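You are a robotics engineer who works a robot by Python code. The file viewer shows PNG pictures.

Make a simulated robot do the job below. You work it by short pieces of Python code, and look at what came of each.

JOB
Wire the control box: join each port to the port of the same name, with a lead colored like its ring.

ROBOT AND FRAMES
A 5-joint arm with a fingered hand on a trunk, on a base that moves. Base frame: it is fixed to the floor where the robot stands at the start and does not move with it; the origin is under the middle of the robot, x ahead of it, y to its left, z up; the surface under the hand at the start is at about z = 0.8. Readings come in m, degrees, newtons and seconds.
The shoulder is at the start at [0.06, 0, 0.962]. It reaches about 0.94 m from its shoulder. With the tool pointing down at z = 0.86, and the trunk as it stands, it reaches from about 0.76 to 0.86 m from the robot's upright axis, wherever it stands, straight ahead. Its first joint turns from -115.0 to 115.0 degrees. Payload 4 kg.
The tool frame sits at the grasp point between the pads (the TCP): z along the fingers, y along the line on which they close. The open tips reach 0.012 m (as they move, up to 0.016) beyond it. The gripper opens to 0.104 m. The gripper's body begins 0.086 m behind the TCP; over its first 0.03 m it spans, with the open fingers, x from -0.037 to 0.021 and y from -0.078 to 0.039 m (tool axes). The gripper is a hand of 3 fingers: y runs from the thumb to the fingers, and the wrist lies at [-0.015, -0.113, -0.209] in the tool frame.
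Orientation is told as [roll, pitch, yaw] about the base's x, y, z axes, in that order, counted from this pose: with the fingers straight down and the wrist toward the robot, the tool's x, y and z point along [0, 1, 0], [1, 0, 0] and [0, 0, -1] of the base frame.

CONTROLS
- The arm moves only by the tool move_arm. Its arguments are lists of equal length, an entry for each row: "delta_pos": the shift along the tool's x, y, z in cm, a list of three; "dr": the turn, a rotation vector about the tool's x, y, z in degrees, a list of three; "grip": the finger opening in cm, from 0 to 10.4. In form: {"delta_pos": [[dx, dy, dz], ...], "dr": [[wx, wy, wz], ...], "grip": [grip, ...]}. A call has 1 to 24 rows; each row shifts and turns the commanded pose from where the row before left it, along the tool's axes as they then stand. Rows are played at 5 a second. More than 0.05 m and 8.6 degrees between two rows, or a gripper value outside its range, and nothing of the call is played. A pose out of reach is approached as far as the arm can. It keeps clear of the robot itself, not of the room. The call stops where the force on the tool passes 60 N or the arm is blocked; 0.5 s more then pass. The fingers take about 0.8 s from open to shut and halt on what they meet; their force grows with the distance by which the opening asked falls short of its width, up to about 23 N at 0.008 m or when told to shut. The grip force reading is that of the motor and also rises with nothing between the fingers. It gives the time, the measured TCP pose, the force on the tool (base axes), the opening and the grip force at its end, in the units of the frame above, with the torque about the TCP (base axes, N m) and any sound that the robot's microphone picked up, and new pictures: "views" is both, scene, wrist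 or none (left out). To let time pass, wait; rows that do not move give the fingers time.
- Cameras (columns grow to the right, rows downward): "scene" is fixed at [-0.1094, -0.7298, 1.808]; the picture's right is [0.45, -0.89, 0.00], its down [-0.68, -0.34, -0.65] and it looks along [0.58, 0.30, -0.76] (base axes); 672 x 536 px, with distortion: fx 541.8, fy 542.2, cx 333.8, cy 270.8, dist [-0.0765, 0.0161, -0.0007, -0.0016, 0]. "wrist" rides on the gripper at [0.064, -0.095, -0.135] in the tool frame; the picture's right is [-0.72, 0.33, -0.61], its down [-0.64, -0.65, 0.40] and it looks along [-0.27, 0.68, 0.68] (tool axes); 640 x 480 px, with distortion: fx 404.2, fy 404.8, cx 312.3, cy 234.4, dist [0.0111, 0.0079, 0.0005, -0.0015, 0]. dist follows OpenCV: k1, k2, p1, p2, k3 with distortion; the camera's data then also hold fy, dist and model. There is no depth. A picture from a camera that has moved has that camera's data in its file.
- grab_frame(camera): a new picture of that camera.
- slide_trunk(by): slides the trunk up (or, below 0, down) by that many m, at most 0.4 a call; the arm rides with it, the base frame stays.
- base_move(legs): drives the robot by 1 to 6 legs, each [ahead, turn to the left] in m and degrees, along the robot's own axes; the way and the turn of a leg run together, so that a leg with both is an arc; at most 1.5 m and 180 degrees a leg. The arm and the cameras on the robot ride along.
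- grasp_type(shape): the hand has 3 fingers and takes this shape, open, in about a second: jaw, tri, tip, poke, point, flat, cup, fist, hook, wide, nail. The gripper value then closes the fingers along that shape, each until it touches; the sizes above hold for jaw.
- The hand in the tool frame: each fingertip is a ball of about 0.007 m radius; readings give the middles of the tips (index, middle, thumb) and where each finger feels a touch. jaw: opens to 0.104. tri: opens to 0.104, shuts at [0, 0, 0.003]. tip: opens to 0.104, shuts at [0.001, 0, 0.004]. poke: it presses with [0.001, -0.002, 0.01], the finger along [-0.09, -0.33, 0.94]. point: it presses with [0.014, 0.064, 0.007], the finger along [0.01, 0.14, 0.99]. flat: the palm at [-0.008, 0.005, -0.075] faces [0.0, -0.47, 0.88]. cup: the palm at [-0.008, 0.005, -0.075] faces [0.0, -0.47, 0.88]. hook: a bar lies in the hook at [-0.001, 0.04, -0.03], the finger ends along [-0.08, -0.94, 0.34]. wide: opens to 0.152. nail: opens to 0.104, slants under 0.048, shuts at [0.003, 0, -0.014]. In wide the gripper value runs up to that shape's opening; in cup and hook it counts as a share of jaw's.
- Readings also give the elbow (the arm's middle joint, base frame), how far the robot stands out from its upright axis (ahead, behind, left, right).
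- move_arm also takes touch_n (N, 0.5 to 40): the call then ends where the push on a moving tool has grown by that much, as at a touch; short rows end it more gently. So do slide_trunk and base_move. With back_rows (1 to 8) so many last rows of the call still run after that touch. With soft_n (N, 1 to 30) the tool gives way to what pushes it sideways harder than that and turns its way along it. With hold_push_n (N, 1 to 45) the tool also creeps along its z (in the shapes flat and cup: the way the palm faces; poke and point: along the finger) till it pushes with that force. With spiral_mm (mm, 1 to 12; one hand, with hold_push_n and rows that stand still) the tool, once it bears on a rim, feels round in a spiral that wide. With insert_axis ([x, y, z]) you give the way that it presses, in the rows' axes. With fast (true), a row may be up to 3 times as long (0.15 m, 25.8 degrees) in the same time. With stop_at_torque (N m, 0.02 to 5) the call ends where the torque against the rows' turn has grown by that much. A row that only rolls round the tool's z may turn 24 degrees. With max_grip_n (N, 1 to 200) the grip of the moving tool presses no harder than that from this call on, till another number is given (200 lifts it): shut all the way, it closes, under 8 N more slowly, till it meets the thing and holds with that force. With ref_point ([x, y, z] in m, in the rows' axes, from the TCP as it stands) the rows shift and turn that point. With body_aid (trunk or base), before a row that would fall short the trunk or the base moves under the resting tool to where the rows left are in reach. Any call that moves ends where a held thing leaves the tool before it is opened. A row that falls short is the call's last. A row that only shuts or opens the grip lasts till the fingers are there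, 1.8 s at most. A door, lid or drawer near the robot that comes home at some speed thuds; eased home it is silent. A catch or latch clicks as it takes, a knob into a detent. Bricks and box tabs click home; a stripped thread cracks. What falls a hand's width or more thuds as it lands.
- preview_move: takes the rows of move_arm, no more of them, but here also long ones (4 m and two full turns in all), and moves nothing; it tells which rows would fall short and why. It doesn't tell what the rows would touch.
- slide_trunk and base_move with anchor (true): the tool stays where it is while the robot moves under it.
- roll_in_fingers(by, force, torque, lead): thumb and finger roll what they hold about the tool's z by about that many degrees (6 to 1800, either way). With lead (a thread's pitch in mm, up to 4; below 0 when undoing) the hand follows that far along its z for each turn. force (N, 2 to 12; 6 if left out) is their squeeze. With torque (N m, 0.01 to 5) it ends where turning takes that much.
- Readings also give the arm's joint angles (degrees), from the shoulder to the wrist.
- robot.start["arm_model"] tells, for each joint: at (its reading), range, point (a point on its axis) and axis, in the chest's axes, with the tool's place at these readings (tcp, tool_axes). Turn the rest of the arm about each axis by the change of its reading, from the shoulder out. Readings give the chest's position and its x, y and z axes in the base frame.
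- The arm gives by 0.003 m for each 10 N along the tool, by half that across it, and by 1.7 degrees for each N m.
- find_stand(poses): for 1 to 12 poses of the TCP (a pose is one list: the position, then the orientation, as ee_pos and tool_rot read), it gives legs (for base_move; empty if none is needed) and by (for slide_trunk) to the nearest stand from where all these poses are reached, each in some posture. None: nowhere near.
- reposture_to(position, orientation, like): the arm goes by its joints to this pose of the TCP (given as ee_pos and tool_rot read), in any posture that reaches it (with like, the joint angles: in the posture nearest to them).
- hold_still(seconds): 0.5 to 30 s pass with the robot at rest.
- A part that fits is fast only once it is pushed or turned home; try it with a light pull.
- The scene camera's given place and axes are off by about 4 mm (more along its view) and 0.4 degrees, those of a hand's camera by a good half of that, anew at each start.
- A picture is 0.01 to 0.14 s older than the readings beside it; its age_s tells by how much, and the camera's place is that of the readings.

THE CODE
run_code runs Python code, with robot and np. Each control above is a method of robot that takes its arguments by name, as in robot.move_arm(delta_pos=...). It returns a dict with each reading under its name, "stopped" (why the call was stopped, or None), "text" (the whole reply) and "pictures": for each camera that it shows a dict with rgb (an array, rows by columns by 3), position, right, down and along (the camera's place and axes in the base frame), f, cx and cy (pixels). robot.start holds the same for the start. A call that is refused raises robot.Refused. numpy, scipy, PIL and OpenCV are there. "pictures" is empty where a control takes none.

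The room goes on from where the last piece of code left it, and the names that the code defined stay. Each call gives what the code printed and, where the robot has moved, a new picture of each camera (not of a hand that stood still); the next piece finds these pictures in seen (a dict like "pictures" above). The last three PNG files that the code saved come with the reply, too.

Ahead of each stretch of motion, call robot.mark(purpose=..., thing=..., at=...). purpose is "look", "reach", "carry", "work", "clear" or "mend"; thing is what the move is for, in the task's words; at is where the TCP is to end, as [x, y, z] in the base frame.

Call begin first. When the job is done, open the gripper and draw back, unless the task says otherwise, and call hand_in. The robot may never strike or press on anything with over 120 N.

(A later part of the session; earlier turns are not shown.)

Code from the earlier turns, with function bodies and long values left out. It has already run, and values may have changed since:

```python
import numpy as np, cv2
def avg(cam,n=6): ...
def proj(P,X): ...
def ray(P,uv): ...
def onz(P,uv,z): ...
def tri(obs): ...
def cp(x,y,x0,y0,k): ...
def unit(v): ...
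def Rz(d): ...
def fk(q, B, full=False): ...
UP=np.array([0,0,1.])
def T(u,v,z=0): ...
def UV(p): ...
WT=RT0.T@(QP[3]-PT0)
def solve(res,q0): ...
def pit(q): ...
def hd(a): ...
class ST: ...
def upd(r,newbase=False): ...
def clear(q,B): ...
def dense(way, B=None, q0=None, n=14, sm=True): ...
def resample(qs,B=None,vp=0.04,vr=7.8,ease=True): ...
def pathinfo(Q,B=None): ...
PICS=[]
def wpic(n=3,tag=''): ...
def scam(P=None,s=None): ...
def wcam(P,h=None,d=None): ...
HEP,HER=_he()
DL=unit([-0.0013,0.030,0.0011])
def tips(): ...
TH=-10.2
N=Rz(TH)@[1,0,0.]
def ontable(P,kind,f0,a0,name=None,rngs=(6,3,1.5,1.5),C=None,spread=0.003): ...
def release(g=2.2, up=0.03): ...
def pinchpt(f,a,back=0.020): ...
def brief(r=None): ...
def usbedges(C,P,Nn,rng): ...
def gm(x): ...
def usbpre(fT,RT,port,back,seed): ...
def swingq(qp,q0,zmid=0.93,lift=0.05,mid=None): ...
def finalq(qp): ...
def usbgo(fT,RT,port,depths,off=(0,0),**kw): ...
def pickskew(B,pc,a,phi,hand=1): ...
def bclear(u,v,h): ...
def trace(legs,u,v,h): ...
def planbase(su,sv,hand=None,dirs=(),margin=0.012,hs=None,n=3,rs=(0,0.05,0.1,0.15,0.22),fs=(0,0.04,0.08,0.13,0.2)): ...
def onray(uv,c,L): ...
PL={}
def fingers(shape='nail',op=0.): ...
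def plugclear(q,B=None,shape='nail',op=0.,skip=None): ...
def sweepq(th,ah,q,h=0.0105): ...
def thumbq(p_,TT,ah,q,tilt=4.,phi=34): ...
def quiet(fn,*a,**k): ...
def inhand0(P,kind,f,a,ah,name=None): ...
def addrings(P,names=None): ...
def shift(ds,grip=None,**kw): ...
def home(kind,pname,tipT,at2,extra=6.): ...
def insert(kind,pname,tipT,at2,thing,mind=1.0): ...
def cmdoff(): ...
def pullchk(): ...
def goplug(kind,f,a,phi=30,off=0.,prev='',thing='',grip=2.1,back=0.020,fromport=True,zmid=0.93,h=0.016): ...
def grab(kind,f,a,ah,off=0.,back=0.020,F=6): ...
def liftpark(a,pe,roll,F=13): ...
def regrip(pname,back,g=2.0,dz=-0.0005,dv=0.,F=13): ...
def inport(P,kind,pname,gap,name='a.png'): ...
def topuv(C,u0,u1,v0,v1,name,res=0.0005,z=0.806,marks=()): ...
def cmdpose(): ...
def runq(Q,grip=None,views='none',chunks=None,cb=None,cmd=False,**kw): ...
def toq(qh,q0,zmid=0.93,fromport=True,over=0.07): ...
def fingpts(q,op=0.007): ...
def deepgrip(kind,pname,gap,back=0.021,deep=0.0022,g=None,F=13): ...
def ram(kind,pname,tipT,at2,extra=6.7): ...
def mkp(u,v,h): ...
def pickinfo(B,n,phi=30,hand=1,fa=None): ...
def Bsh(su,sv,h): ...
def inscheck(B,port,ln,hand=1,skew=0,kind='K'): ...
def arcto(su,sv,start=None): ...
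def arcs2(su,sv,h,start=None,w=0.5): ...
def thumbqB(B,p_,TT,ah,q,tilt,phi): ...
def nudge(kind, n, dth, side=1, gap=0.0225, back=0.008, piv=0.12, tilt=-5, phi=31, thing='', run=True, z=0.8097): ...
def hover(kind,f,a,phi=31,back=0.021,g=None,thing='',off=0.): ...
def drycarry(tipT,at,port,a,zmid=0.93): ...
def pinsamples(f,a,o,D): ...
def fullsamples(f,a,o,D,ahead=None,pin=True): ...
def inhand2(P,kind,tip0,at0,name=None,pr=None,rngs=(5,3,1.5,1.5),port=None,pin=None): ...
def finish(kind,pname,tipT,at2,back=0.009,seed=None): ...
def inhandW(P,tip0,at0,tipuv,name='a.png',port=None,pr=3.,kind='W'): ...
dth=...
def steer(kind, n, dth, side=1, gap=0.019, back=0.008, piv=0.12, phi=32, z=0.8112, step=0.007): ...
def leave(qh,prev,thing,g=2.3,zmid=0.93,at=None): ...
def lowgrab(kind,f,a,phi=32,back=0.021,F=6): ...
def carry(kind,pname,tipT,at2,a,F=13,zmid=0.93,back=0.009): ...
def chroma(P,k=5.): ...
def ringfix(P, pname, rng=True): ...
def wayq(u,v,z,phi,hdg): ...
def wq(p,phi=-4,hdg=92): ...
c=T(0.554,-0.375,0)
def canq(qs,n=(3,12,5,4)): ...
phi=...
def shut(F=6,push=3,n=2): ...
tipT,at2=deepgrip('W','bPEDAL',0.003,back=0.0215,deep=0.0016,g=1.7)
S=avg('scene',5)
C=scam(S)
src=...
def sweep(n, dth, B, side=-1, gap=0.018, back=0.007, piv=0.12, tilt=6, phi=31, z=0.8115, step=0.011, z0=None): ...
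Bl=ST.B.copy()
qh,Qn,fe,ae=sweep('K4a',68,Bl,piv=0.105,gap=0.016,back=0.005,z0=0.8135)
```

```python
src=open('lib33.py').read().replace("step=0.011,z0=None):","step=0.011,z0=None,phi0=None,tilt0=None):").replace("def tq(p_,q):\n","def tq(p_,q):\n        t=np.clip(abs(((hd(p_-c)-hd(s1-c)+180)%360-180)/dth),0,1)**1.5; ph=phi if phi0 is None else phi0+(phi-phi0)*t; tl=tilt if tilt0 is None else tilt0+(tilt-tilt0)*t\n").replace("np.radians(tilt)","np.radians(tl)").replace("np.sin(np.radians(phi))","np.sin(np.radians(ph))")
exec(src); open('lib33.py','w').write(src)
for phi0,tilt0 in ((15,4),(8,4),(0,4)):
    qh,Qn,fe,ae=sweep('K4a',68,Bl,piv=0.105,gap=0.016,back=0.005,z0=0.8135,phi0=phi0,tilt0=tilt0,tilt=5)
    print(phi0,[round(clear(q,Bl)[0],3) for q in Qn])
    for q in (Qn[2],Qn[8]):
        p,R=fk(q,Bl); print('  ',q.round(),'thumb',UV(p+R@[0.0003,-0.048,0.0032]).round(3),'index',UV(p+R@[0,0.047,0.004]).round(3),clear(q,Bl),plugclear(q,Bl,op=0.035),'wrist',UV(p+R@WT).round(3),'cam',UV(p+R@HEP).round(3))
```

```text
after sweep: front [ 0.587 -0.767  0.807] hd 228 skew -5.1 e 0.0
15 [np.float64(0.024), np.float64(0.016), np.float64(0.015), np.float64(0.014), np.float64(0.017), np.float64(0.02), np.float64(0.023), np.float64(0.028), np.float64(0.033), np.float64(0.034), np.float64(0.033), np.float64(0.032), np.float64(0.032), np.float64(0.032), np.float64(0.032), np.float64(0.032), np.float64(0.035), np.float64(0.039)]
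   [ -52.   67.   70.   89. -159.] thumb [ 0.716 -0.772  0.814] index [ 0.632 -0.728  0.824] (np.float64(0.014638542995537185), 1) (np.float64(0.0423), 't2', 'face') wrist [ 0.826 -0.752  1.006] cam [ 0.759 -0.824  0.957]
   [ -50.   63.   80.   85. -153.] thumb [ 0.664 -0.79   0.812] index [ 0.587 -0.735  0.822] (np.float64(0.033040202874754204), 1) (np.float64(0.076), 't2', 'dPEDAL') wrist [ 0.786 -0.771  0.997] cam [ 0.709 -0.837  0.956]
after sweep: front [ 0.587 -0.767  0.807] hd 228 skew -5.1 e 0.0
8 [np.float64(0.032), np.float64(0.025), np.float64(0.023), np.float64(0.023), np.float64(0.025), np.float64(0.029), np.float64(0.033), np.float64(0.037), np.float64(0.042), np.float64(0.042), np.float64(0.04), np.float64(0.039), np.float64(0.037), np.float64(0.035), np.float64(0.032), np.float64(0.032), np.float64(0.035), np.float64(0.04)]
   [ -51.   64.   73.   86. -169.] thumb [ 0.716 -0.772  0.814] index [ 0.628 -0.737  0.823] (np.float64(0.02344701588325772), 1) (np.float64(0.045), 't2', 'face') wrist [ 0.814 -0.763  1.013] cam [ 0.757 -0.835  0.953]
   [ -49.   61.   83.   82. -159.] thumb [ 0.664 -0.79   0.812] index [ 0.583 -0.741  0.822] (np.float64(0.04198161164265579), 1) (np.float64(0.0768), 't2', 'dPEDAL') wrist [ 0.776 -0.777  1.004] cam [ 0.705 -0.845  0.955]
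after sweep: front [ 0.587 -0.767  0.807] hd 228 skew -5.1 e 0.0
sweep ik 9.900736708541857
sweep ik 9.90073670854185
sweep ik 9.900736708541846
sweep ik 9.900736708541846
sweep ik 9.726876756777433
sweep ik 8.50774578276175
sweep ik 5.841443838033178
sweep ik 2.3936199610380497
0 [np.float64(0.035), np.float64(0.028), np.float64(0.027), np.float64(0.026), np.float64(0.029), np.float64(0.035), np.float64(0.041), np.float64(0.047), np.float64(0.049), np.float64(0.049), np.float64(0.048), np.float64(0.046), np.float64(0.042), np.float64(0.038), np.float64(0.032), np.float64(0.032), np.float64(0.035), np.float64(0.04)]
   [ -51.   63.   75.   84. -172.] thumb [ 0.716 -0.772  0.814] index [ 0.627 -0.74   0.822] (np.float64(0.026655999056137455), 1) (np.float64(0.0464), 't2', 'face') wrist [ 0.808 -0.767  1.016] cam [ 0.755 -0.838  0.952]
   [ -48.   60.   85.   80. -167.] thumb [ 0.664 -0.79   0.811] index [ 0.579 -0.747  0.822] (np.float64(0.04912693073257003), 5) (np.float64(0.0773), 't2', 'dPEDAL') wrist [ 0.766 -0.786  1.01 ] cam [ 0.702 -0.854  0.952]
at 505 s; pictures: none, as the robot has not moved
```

```python
qh,Qn,fe,ae=sweep('K4a',68,Bl,piv=0.105,gap=0.016,back=0.005,z0=0.8135,phi0=10,tilt0=4,tilt=5)
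Qr=release(); q0=Qr[-1]; p=fk(q0,ST.B)[0]; ph=fk(qh,ST.B)[0]
Q=np.r_[Qr,resample(dense([(p-N*0.06+UP*0.05,pit(q0)+4,q0[4]-10),(T(0.64,-0.58,0.945),(pit(q0)+pit(qh))/2,(q0[4]+qh[4])/2),(ph,pit(qh),qh[4])],q0=q0))]; pathinfo(Q[4:]); n=len(Q); print(UV(ph),n)
n1=n-22
robot.mark(purpose="clear",thing="white lead's plug in the control box's PEDAL port",at=fk(Q[n1-1],ST.B)[0].tolist())
runq(Q[:n1],grip=[1.7]*5+[2.0]*(n1-5),chunks=[10,n1],cb=lambda r:wpic(2,tag='retreat')); brief()
robot.mark(purpose="reach",thing="black lead's first plug for WIND",at=fk(qh,Bl)[0].tolist())
runq(Q[n1:],grip=8.0); brief()
if 'out of reach' not in ST.r['text']:
    upd(robot.slide_trunk(by=-0.1)); brief(); print(ST.B); P=wpic(tag='sweep0'); print([UV(t) for t in tips()])
    PL['K4a']=ontable(P,'K',*PL['K4a'],name='b.png',rngs=(5,3,1.5,1.5),spread=0.002); print(UV(PL['K4a'][0]),hd(PL['K4a'][1])-TH)
```

```text
after sweep: front [ 0.587 -0.767  0.807] hd 228 skew -5.1 e 0.0
rows 37 min clear 0.041 part 6 row 0 qmin [ -86.   42.   74.  -14. -166.] qmax [-51.  62. 118.  88. 129.]
[ 0.6727 -0.7523  0.944 ] 41
t 509.7 uvz [ 0.6575 -0.5461  0.933 ] F(uvz) [0.1 0.  1.2] w 0.0197 ff 0.1 q [-72.6  43.3 107.8  30.5  12. ] stop: None
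t 514.8 uvz [ 0.6729 -0.7513  0.9437] F(uvz) [-0.2  0.3 -0.6] w 0.0803 ff 0.1 q [ -51.6   62.2   74.    87.9 -165.9] stop: None
t 516.5 uvz [ 0.6732 -0.7499  0.8438] F(uvz) [ 0.6 -1.  -0.3] w 0.0803 ff 0.0 q [ -51.7   62.2   74.    87.9 -165.7] stop: None
[  0.1077  -0.6096   1.1381 -73.8802]
[array([ 0.6302, -0.7325,  0.8446]), array([ 0.6887, -0.7384,  0.8889]), array([ 0.7176, -0.7697,  0.8359])]
ontable front [ 0.5546 -0.8953  0.807 ] moved [0.9 0.3] hd -80.5 pitch -0.2 good ['17/44', '9/15', '0/4'] score 15.8
b.png origin [120 342] k 5
[ 0.7044 -0.7829  0.807 ] -70.29185503174072
at 517 s; pictures: scene, wrist, b.png
```

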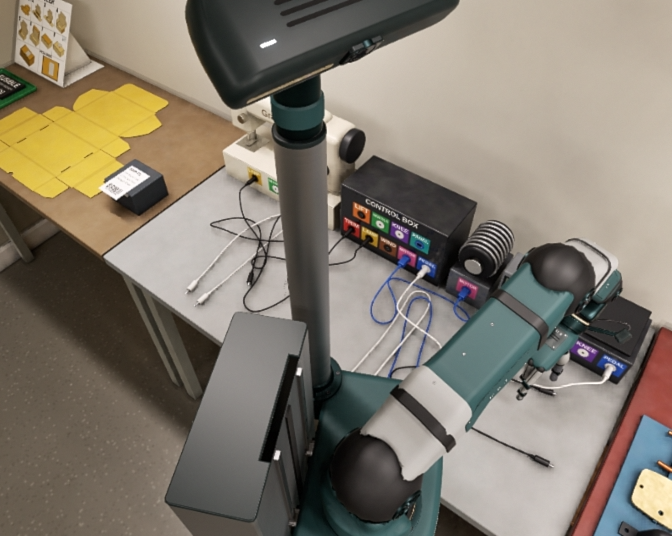

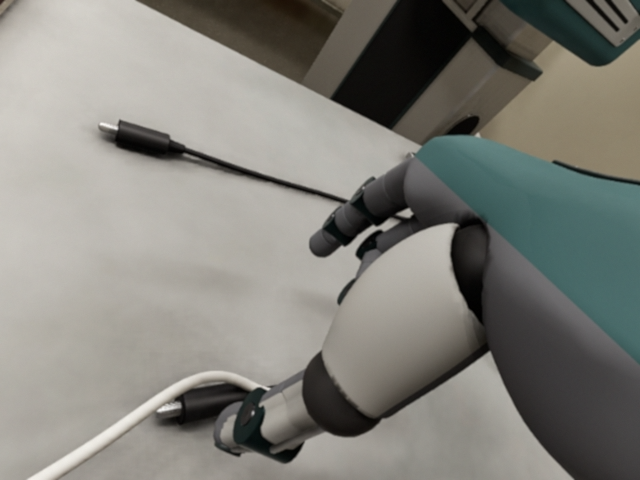

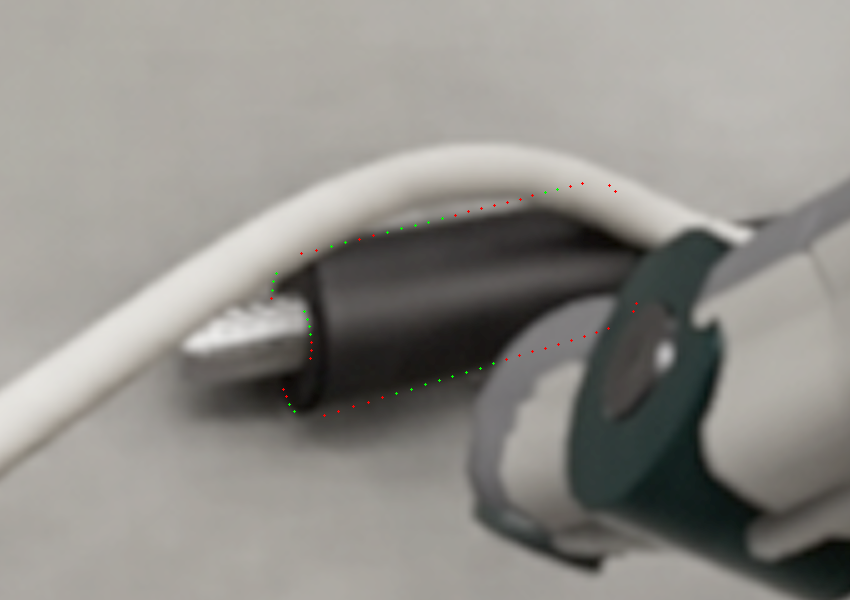

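```python
import glob, inspect
import re
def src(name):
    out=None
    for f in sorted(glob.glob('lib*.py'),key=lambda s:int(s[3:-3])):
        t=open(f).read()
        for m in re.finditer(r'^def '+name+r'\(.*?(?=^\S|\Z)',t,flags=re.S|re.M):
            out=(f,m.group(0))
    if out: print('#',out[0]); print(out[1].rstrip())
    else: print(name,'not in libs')
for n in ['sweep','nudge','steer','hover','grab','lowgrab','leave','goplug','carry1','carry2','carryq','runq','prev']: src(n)
```

```text
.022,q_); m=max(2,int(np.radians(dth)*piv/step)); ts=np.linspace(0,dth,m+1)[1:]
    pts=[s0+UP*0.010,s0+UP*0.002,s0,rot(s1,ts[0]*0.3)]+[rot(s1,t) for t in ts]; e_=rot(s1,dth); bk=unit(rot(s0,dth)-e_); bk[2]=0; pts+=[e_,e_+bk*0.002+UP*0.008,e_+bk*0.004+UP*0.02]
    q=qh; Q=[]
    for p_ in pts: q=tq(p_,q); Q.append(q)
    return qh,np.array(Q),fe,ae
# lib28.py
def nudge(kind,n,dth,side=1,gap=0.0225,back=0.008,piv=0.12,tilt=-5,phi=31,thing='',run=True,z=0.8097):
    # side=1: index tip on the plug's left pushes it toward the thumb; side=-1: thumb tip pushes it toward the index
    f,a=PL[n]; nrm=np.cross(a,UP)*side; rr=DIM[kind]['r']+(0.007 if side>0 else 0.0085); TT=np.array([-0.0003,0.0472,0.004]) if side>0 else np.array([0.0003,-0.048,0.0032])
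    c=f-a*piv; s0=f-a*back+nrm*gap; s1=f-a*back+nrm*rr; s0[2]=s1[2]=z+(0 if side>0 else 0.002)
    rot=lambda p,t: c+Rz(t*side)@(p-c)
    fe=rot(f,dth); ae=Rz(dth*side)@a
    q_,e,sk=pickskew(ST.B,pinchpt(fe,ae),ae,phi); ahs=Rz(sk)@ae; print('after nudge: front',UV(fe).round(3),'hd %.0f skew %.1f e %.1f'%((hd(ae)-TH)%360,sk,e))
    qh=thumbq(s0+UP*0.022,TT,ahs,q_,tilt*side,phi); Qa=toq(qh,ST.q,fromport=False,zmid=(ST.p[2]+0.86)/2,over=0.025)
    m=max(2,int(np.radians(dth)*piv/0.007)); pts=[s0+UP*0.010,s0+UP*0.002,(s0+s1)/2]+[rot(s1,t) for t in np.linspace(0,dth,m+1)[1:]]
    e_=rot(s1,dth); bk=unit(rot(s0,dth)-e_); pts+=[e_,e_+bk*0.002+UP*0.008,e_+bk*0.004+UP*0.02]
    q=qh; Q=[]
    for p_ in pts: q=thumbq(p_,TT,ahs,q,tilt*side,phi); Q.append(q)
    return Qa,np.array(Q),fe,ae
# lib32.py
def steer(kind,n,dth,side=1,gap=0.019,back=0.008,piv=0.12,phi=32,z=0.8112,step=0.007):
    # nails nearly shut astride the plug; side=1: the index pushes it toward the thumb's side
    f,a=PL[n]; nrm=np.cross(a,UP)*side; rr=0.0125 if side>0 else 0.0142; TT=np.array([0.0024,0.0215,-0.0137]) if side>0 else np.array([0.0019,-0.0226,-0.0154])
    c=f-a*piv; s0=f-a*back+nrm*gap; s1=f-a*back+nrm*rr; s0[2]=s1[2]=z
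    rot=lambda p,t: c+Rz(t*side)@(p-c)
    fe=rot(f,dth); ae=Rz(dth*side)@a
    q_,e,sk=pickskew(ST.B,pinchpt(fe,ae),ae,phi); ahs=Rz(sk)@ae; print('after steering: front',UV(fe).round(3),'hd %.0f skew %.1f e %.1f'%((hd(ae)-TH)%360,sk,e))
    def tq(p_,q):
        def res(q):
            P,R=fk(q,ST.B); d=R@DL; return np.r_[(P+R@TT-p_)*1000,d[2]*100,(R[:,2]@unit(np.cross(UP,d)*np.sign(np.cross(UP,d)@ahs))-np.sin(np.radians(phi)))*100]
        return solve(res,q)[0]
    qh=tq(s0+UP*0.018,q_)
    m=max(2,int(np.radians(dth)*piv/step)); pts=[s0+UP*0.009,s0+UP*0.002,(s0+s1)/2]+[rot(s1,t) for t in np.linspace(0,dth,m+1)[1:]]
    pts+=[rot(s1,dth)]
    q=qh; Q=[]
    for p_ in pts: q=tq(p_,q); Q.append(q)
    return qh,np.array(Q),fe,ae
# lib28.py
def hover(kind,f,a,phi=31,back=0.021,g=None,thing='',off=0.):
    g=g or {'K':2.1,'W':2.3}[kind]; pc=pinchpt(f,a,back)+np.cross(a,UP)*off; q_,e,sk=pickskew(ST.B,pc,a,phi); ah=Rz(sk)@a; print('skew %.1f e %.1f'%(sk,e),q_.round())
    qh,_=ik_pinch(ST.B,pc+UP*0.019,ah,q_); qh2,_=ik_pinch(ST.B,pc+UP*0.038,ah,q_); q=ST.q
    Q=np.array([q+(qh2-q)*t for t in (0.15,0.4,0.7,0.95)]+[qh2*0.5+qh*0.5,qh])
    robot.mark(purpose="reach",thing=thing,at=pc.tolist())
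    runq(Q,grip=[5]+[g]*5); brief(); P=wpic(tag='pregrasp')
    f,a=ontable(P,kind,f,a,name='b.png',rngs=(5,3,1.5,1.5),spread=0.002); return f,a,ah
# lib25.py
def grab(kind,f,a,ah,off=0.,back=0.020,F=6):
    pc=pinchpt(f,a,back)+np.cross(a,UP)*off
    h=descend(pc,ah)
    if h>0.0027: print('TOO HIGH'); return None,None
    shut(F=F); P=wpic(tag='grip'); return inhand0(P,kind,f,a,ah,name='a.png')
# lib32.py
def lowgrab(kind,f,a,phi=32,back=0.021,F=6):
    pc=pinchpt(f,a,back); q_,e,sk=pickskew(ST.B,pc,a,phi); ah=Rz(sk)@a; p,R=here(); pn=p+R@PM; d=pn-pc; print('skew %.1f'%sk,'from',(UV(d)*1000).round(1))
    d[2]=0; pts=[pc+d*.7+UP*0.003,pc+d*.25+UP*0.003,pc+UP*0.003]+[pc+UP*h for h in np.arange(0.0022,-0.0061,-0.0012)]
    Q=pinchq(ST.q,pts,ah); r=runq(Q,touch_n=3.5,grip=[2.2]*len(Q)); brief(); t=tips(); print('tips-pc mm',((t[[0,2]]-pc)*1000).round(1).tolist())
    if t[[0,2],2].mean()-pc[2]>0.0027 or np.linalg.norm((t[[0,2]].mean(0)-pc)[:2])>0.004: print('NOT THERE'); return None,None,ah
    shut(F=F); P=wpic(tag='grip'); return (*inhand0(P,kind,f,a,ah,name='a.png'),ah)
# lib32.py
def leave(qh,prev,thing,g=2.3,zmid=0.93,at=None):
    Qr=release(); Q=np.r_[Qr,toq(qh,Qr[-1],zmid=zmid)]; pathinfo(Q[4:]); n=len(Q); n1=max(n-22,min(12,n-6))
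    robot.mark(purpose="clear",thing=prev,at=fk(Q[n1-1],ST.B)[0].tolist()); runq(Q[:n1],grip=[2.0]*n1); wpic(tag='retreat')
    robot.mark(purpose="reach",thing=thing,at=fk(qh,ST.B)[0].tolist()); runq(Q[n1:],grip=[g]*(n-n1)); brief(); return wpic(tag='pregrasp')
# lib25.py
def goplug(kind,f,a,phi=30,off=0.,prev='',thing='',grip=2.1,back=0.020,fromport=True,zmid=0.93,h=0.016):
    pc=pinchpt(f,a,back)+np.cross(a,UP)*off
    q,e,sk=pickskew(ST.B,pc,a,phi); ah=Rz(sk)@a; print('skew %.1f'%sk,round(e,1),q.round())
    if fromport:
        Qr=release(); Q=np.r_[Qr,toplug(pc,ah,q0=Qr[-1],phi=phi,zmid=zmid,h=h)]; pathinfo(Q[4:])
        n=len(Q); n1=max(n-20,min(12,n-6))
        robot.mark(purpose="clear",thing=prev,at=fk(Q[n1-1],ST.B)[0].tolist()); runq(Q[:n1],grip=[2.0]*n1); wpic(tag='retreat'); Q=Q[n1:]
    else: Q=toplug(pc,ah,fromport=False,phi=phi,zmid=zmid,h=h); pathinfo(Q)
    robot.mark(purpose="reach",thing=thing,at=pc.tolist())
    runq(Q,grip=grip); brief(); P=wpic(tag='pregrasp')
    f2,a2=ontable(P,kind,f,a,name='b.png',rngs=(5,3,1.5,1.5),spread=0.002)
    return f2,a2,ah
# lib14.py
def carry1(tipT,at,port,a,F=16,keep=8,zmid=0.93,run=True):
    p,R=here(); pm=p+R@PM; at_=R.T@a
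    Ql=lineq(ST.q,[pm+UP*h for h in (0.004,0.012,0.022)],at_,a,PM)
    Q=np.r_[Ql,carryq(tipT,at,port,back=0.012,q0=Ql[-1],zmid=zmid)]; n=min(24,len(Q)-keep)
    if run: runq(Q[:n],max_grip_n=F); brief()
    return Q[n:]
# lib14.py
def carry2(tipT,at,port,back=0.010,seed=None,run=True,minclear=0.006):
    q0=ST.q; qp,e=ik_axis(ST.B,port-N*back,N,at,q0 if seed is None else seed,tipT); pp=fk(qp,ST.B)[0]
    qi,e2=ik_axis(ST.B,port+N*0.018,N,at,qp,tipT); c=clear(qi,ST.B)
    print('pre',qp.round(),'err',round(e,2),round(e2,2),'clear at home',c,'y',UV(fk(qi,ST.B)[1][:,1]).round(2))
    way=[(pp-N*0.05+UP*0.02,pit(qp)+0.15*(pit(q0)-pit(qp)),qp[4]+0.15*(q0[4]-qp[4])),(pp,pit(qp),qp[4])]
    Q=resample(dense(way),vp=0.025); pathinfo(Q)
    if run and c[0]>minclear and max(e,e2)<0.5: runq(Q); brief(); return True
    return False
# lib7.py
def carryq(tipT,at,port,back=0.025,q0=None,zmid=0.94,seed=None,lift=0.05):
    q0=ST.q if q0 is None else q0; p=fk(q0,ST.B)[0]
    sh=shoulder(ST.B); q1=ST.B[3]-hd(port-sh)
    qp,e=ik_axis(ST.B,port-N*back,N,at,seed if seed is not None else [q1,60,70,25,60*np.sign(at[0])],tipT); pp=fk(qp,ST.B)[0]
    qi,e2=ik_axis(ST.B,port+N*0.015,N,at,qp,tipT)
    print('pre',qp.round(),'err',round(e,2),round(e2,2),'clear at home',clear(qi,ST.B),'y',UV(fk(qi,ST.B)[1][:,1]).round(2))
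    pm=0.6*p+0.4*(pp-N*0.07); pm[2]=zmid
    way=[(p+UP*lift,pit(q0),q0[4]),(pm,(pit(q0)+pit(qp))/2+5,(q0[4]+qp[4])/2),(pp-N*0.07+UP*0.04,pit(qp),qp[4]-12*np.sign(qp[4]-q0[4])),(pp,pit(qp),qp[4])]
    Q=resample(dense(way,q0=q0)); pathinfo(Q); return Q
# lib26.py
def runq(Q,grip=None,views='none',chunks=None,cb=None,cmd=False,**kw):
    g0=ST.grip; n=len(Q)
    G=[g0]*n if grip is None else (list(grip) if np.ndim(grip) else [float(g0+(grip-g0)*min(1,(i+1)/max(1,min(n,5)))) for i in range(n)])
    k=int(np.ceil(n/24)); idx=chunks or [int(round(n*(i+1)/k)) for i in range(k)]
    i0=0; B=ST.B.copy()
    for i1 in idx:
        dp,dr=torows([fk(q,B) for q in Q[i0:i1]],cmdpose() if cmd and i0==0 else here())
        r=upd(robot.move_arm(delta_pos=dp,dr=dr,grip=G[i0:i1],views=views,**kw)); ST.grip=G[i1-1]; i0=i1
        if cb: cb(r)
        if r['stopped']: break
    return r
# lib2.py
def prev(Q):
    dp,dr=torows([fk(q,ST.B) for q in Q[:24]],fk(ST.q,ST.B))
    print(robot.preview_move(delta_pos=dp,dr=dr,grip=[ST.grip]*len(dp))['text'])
at 517 s; pictures: none, as the robot has not moved
```

```python
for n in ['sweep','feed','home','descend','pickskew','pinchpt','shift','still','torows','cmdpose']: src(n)
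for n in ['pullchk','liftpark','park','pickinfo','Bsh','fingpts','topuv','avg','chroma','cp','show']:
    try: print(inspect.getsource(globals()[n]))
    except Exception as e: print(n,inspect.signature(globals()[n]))
print({k:(UV(v[0]).round(3),round((hd(v[1])-TH)%360)) for k,v in PL.items()})
```

```text
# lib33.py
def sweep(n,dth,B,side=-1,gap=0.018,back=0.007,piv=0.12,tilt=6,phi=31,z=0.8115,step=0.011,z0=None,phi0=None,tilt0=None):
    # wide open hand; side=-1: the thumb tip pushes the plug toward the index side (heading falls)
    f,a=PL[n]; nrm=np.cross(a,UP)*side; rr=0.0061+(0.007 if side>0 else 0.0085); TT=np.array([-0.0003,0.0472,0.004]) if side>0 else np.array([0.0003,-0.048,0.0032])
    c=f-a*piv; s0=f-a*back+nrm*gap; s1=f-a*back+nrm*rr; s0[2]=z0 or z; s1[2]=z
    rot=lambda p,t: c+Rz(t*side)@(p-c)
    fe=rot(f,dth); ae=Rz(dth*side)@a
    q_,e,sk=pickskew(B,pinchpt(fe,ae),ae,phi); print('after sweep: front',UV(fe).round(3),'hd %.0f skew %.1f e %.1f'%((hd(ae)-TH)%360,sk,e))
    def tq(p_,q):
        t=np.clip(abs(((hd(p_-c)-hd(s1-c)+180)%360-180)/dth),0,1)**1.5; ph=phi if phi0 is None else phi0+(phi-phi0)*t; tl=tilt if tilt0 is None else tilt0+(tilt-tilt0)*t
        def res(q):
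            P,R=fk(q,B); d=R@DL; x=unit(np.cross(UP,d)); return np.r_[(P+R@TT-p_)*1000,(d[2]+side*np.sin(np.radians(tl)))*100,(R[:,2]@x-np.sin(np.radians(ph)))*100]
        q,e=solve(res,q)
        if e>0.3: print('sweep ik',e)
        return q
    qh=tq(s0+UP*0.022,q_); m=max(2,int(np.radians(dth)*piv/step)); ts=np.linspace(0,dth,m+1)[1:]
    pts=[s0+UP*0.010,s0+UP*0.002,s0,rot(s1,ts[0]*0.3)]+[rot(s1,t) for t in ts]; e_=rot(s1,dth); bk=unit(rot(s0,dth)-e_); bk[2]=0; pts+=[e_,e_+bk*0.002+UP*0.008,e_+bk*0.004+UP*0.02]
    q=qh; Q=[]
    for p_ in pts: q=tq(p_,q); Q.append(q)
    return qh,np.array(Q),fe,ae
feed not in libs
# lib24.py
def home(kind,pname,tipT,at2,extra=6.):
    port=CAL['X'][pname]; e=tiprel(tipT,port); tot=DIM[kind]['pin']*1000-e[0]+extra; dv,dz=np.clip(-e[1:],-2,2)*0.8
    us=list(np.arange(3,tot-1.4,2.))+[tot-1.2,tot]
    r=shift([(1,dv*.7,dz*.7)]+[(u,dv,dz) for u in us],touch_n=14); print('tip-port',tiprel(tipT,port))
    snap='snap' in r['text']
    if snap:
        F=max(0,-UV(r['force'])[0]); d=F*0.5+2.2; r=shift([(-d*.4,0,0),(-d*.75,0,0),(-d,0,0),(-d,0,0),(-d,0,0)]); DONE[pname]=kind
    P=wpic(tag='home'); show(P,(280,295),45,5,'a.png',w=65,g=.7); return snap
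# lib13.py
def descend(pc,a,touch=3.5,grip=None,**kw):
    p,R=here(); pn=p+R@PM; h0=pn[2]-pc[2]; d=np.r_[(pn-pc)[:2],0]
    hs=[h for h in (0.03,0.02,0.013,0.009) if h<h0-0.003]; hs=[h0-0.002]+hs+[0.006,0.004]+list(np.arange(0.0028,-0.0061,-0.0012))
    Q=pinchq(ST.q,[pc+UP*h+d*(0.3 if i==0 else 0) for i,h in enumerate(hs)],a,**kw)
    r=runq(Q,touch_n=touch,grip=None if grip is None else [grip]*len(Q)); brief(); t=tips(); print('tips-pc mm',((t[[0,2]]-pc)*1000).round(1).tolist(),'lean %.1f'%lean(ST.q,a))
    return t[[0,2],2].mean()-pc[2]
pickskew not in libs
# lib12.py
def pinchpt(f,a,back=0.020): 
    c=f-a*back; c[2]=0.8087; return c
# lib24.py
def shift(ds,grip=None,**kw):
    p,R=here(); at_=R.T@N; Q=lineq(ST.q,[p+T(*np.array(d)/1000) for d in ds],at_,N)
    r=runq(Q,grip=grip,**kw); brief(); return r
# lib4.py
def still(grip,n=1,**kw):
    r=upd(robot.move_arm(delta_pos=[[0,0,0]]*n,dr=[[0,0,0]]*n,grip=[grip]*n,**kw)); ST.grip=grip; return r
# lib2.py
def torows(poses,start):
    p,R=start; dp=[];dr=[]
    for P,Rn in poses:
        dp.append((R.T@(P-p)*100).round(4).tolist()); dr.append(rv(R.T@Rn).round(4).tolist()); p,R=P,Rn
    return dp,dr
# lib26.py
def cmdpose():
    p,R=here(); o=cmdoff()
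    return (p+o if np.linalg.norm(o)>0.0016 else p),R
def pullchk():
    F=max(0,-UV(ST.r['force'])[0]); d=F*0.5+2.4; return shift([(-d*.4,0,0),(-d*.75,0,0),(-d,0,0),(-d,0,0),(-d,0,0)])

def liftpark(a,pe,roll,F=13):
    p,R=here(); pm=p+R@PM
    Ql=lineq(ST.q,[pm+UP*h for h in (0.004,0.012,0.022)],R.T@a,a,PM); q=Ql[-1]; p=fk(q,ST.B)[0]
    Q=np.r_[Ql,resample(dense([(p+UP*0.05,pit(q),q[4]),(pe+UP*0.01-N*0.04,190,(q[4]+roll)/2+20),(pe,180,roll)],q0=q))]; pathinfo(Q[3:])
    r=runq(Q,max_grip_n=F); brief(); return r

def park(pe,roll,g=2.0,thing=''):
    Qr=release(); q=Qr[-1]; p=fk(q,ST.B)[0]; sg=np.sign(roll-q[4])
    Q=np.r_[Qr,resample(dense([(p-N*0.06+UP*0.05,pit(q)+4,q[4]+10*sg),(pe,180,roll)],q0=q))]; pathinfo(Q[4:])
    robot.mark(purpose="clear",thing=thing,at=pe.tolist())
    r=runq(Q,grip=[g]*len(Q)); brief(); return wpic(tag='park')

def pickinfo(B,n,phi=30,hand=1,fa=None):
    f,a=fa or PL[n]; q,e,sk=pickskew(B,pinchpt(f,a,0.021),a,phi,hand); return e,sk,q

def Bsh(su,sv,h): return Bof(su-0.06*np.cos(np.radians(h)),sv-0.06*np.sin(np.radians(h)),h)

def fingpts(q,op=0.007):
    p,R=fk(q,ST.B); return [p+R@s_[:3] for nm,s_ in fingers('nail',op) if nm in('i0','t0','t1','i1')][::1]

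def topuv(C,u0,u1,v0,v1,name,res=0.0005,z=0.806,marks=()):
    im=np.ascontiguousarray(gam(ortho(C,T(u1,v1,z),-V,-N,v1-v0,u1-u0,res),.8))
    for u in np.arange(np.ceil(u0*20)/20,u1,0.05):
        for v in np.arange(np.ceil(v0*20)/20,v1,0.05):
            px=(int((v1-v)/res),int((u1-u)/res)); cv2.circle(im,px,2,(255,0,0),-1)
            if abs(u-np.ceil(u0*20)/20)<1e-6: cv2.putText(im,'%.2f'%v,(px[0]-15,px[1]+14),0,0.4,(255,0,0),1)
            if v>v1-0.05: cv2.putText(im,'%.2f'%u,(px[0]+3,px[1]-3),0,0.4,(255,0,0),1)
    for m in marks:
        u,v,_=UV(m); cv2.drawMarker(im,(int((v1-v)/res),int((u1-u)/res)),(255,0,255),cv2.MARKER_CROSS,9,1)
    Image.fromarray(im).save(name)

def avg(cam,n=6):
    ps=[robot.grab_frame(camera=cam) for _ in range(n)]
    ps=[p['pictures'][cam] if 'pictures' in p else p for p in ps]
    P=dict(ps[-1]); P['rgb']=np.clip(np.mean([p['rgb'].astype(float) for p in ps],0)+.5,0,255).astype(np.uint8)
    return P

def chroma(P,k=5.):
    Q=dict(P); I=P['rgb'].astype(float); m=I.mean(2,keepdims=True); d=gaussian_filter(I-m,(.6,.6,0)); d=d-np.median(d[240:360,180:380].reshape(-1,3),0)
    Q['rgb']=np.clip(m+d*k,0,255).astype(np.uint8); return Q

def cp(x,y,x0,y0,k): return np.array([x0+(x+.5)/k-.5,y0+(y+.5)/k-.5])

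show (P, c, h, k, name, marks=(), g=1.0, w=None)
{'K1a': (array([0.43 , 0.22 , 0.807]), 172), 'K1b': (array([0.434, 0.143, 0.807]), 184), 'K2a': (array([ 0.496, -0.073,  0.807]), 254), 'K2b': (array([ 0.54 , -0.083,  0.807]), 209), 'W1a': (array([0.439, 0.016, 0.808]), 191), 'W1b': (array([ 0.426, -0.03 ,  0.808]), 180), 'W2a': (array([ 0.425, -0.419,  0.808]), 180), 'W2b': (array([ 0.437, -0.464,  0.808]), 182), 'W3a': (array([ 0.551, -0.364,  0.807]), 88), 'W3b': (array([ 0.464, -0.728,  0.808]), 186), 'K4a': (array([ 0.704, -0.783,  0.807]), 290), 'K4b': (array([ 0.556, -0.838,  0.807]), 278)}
at 517 s; pictures: none, as the robot has not moved
```

```python
from PIL import Image
S=avg('scene',6); P=wpic(5,tag='presweep')
Image.fromarray(np.clip(S['rgb'],0,255).astype(np.uint8)).resize((1344,1072),Image.BICUBIC).save('a.png')
Image.fromarray(np.clip(P['rgb'],0,255).astype(np.uint8)).resize((1280,960),Image.BICUBIC).save('b.png')
print(ST.B,ST.q)
```

```text
[  0.1077  -0.6096   1.1381 -73.8802] [ -51.7   62.2   74.    87.9 -165.7]
at 517 s; pictures: a.png, b.png
```

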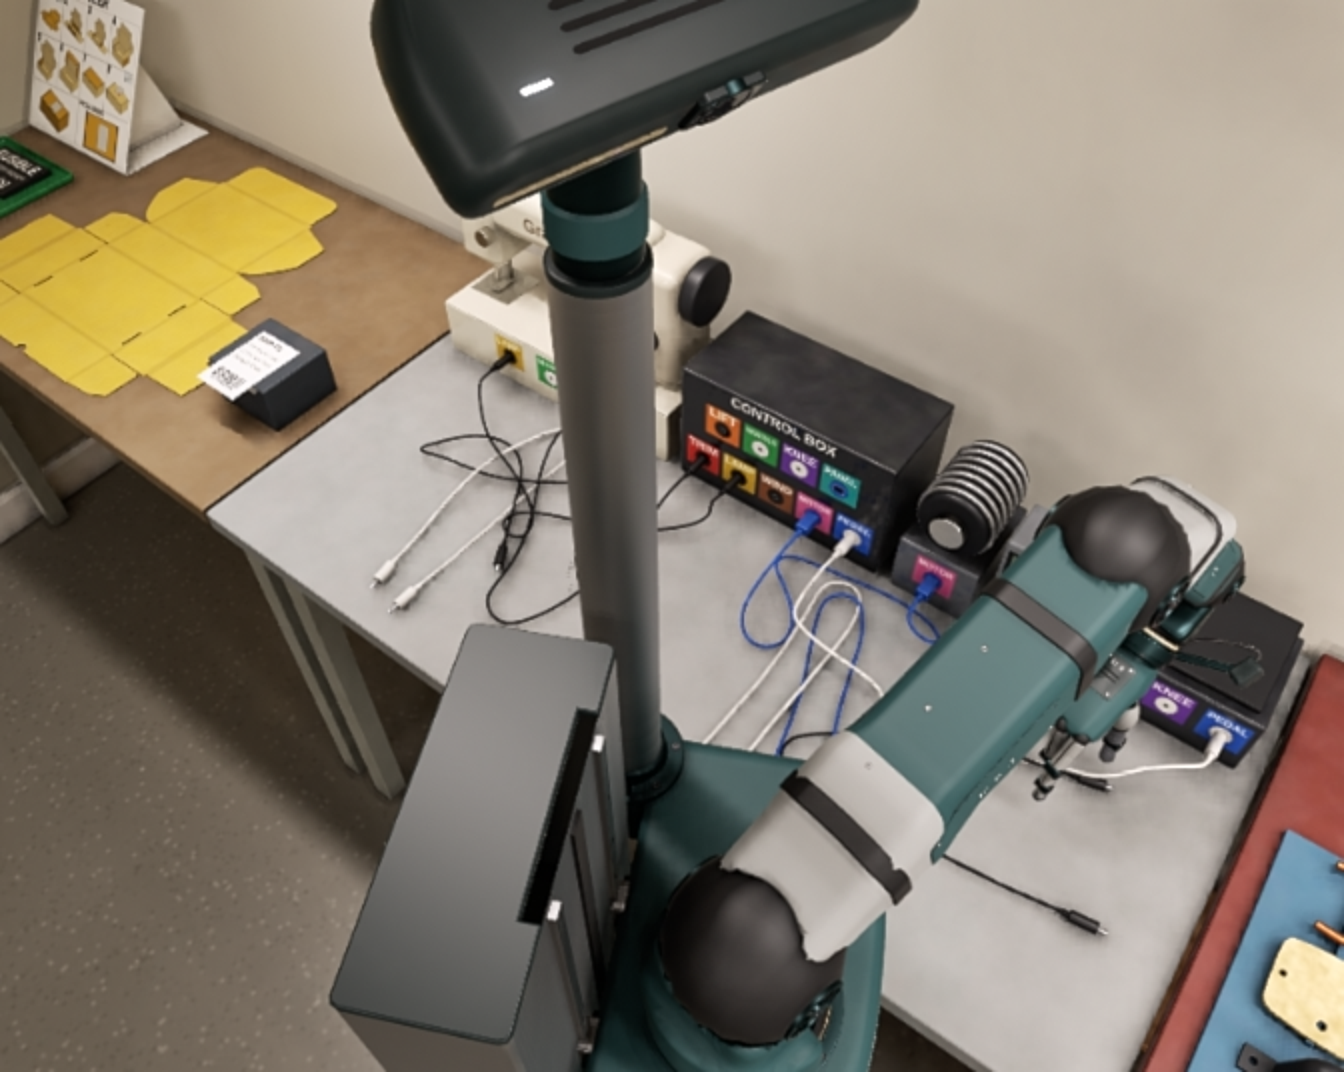

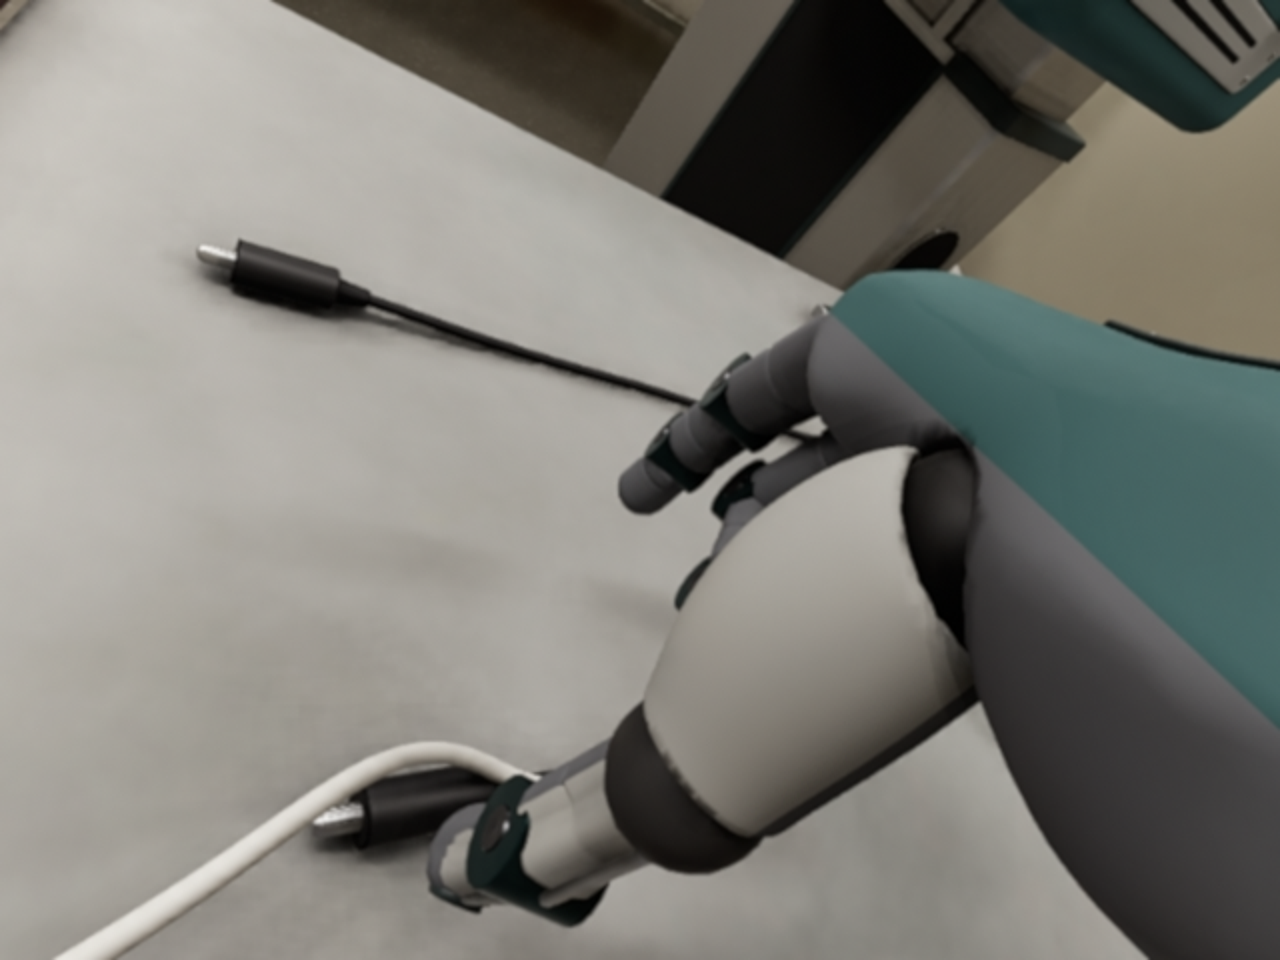

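```python
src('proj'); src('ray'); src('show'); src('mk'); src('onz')
Image.fromarray(S['rgb'][330:420,490:630]).resize((1260,810),Image.BICUBIC).save('a.png')
Image.fromarray(P['rgb'][340:480,0:320]).resize((1280,560),Image.BICUBIC).save('b.png')
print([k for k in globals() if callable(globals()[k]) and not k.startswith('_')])
```

```text
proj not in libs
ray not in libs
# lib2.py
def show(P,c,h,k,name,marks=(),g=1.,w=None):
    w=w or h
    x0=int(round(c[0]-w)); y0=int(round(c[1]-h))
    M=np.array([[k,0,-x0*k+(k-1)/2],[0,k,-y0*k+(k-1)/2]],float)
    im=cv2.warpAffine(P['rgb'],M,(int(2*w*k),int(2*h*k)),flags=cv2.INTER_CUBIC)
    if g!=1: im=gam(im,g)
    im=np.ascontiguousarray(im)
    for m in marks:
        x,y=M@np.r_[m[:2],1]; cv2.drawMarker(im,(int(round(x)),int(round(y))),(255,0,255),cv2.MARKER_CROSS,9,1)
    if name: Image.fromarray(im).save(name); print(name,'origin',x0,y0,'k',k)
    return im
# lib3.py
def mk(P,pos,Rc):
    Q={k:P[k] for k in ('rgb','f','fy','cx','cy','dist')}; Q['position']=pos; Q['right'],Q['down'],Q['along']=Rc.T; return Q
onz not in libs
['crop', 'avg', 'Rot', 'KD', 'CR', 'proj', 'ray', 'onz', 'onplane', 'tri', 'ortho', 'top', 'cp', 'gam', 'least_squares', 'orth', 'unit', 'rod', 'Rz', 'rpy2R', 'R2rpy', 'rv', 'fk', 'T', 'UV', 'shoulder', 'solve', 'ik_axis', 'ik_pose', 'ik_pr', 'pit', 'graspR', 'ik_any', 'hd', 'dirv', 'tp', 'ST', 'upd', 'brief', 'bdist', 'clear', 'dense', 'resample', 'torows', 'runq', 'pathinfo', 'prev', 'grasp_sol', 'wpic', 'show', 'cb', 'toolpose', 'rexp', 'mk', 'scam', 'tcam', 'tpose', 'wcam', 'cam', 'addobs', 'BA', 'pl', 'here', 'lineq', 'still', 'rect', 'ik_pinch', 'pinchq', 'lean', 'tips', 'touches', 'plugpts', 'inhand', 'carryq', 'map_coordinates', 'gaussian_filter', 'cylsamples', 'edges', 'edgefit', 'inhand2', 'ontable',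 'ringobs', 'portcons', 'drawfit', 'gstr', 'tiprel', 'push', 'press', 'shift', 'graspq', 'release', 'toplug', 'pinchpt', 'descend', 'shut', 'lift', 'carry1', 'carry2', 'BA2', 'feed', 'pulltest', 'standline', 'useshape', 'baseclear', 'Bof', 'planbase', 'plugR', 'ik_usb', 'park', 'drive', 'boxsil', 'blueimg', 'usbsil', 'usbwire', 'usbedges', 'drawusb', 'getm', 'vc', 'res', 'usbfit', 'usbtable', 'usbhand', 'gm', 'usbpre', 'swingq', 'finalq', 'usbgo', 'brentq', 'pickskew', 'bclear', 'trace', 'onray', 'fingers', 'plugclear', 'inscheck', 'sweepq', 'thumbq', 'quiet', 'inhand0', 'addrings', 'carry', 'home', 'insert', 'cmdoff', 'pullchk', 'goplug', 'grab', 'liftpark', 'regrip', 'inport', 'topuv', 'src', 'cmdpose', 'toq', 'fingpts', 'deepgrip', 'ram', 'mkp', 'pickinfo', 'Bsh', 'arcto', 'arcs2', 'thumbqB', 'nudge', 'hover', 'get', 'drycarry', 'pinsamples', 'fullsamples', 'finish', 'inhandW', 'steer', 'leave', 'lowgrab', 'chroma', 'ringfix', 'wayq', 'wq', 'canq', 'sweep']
at 517 s; pictures: a.png, b.png
```

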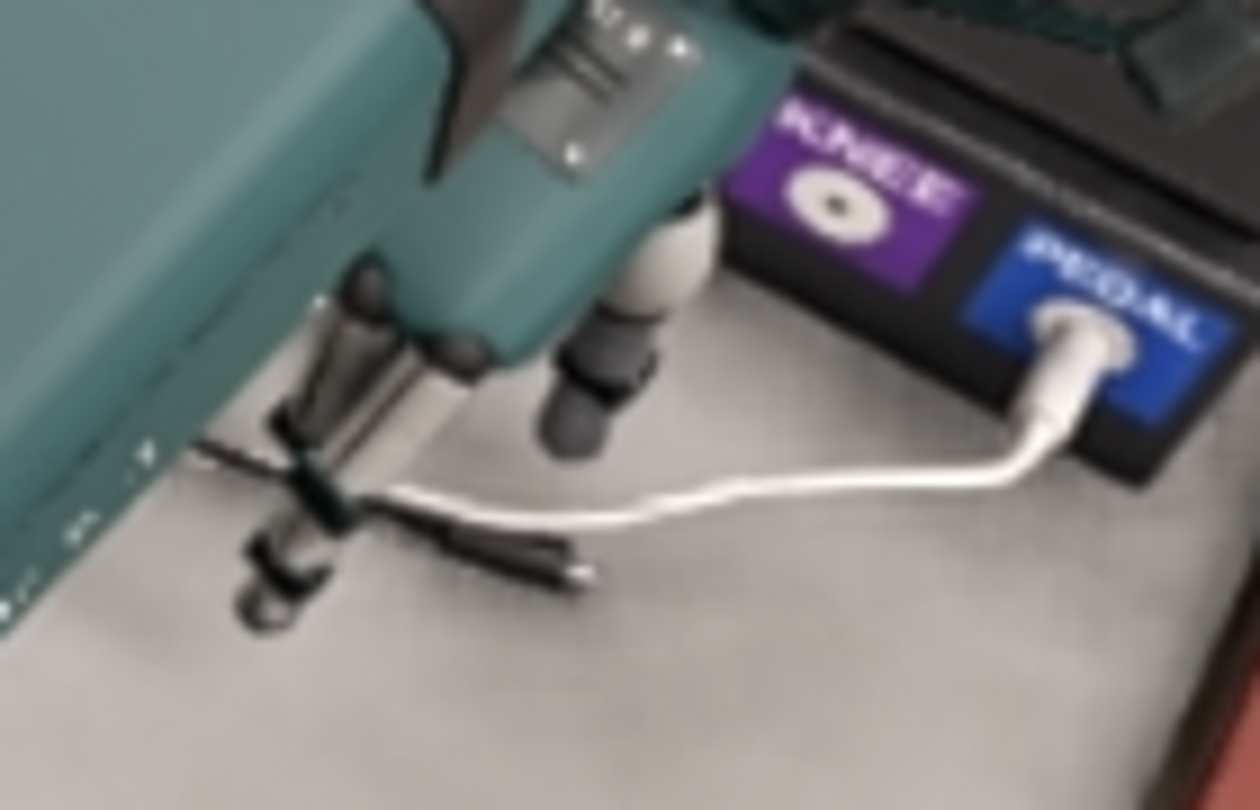

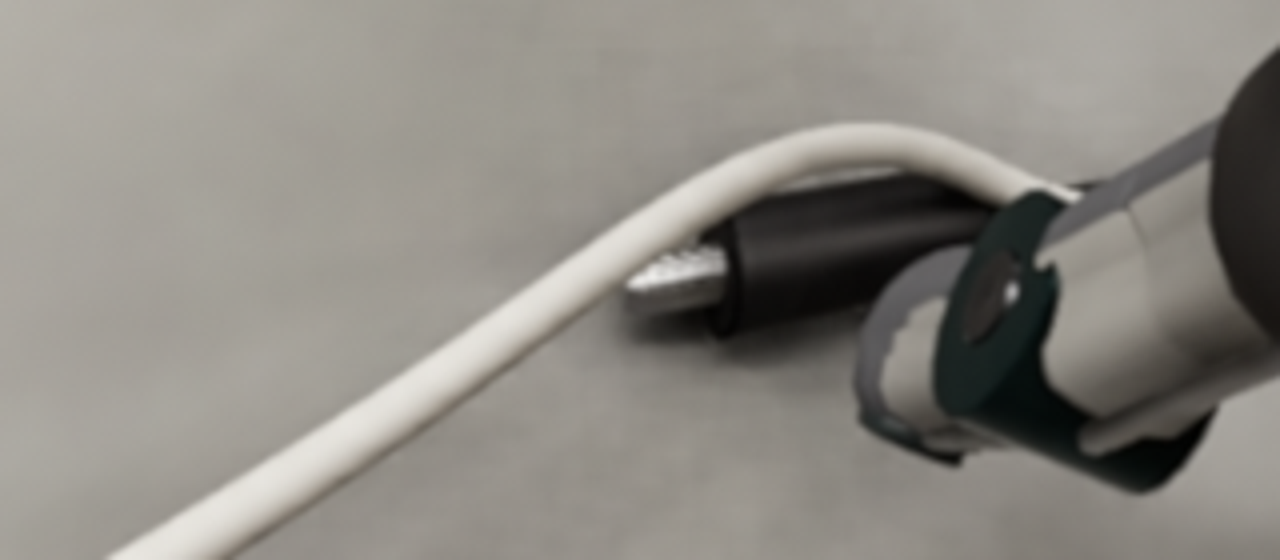

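```python
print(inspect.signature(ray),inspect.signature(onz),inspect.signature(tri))
Cs=scam(S); Cw=wcam(P)
sp=np.array([cp(x,y,490,330,9) for x,y in [(1030,445),(990,476),(900,478),(800,484),(730,491),(670,508),(600,519),(520,520),(460,510),(400,492)]])
wp=np.array([cp(x,y,0,340,4) for x,y in [(160,556),(300,468),(450,372),(600,268),(700,203),(790,158),(860,143),(920,153),(980,180),(1040,205)]])
def densify(p,k=30): return np.concatenate([np.linspace(p[i],p[i+1],k,endpoint=False) for i in range(len(p)-1)])
spd=densify(sp)
for w in wp:
    zs=np.arange(0.80,0.86,0.0005); pts=np.array([np.ravel(onz(Cw,w,z)) for z in zs]); px=proj(Cs,pts)
    d=np.linalg.norm(px[:,None]-spd[None],axis=2).min(1); i=d.argmin(); print(UV(pts[i]).round(4),round(d[i],2))
print('tips',[UV(t).round(4) for t in tips()])
f,a=ontable(P,'K',*PL['K4a'],name='c.png',rngs=(5,3,1.5,1.5),spread=0.002); print(UV(f),(hd(a)-TH)%360)
```

```text
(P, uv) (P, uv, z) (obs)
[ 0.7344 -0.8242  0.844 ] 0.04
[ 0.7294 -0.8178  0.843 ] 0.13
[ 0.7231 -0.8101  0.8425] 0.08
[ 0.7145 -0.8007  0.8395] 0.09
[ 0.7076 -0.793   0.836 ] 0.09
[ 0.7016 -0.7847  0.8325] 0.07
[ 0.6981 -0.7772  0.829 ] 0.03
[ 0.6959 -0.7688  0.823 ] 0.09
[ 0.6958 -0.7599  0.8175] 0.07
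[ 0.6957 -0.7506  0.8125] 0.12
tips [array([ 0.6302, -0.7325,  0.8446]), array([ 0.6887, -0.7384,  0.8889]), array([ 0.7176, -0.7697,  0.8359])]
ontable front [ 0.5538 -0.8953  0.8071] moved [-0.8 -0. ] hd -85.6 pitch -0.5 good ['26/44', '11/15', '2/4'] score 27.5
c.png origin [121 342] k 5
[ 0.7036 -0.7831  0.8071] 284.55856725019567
at 517 s; pictures: c.png
```

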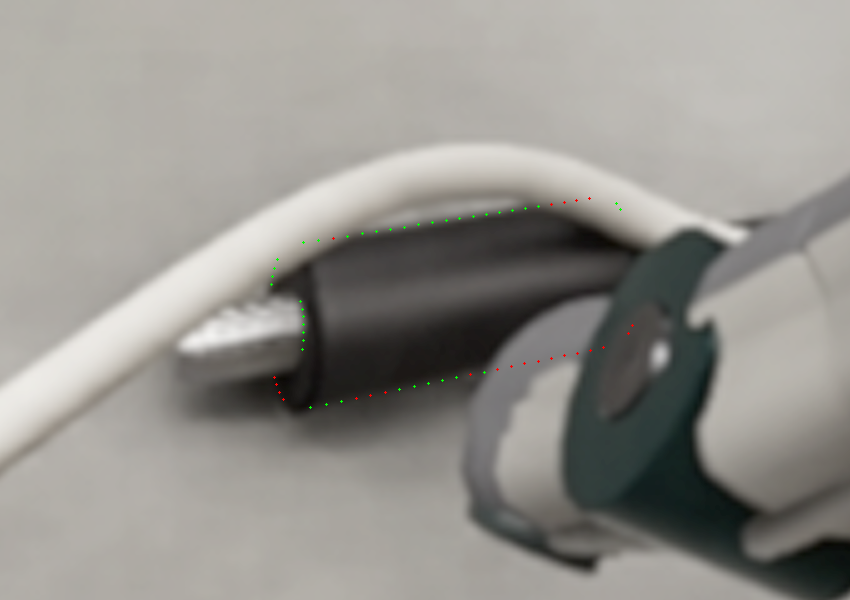

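```python
for Pp in PICS[-8:]: print(Pp['id'],Pp['tag'],UV(Pp['r']['ee_pos']).round(3),Pp['q'].round())
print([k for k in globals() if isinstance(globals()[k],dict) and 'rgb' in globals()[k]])
topuv(Cs,0.38,0.86,-0.95,-0.30,'a.png',res=0.0006)
```

```text
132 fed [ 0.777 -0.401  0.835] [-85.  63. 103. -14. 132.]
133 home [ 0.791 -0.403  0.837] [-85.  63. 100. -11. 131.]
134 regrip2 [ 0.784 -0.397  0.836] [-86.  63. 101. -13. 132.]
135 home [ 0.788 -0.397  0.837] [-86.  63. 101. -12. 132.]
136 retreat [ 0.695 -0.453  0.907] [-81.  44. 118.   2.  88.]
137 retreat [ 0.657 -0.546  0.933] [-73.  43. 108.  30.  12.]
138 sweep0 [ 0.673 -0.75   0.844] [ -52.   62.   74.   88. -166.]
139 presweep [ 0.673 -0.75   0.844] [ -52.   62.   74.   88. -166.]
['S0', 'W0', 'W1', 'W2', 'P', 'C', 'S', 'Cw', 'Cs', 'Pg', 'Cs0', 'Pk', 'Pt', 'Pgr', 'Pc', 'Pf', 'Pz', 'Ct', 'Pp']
at 517 s; pictures: a.png
```

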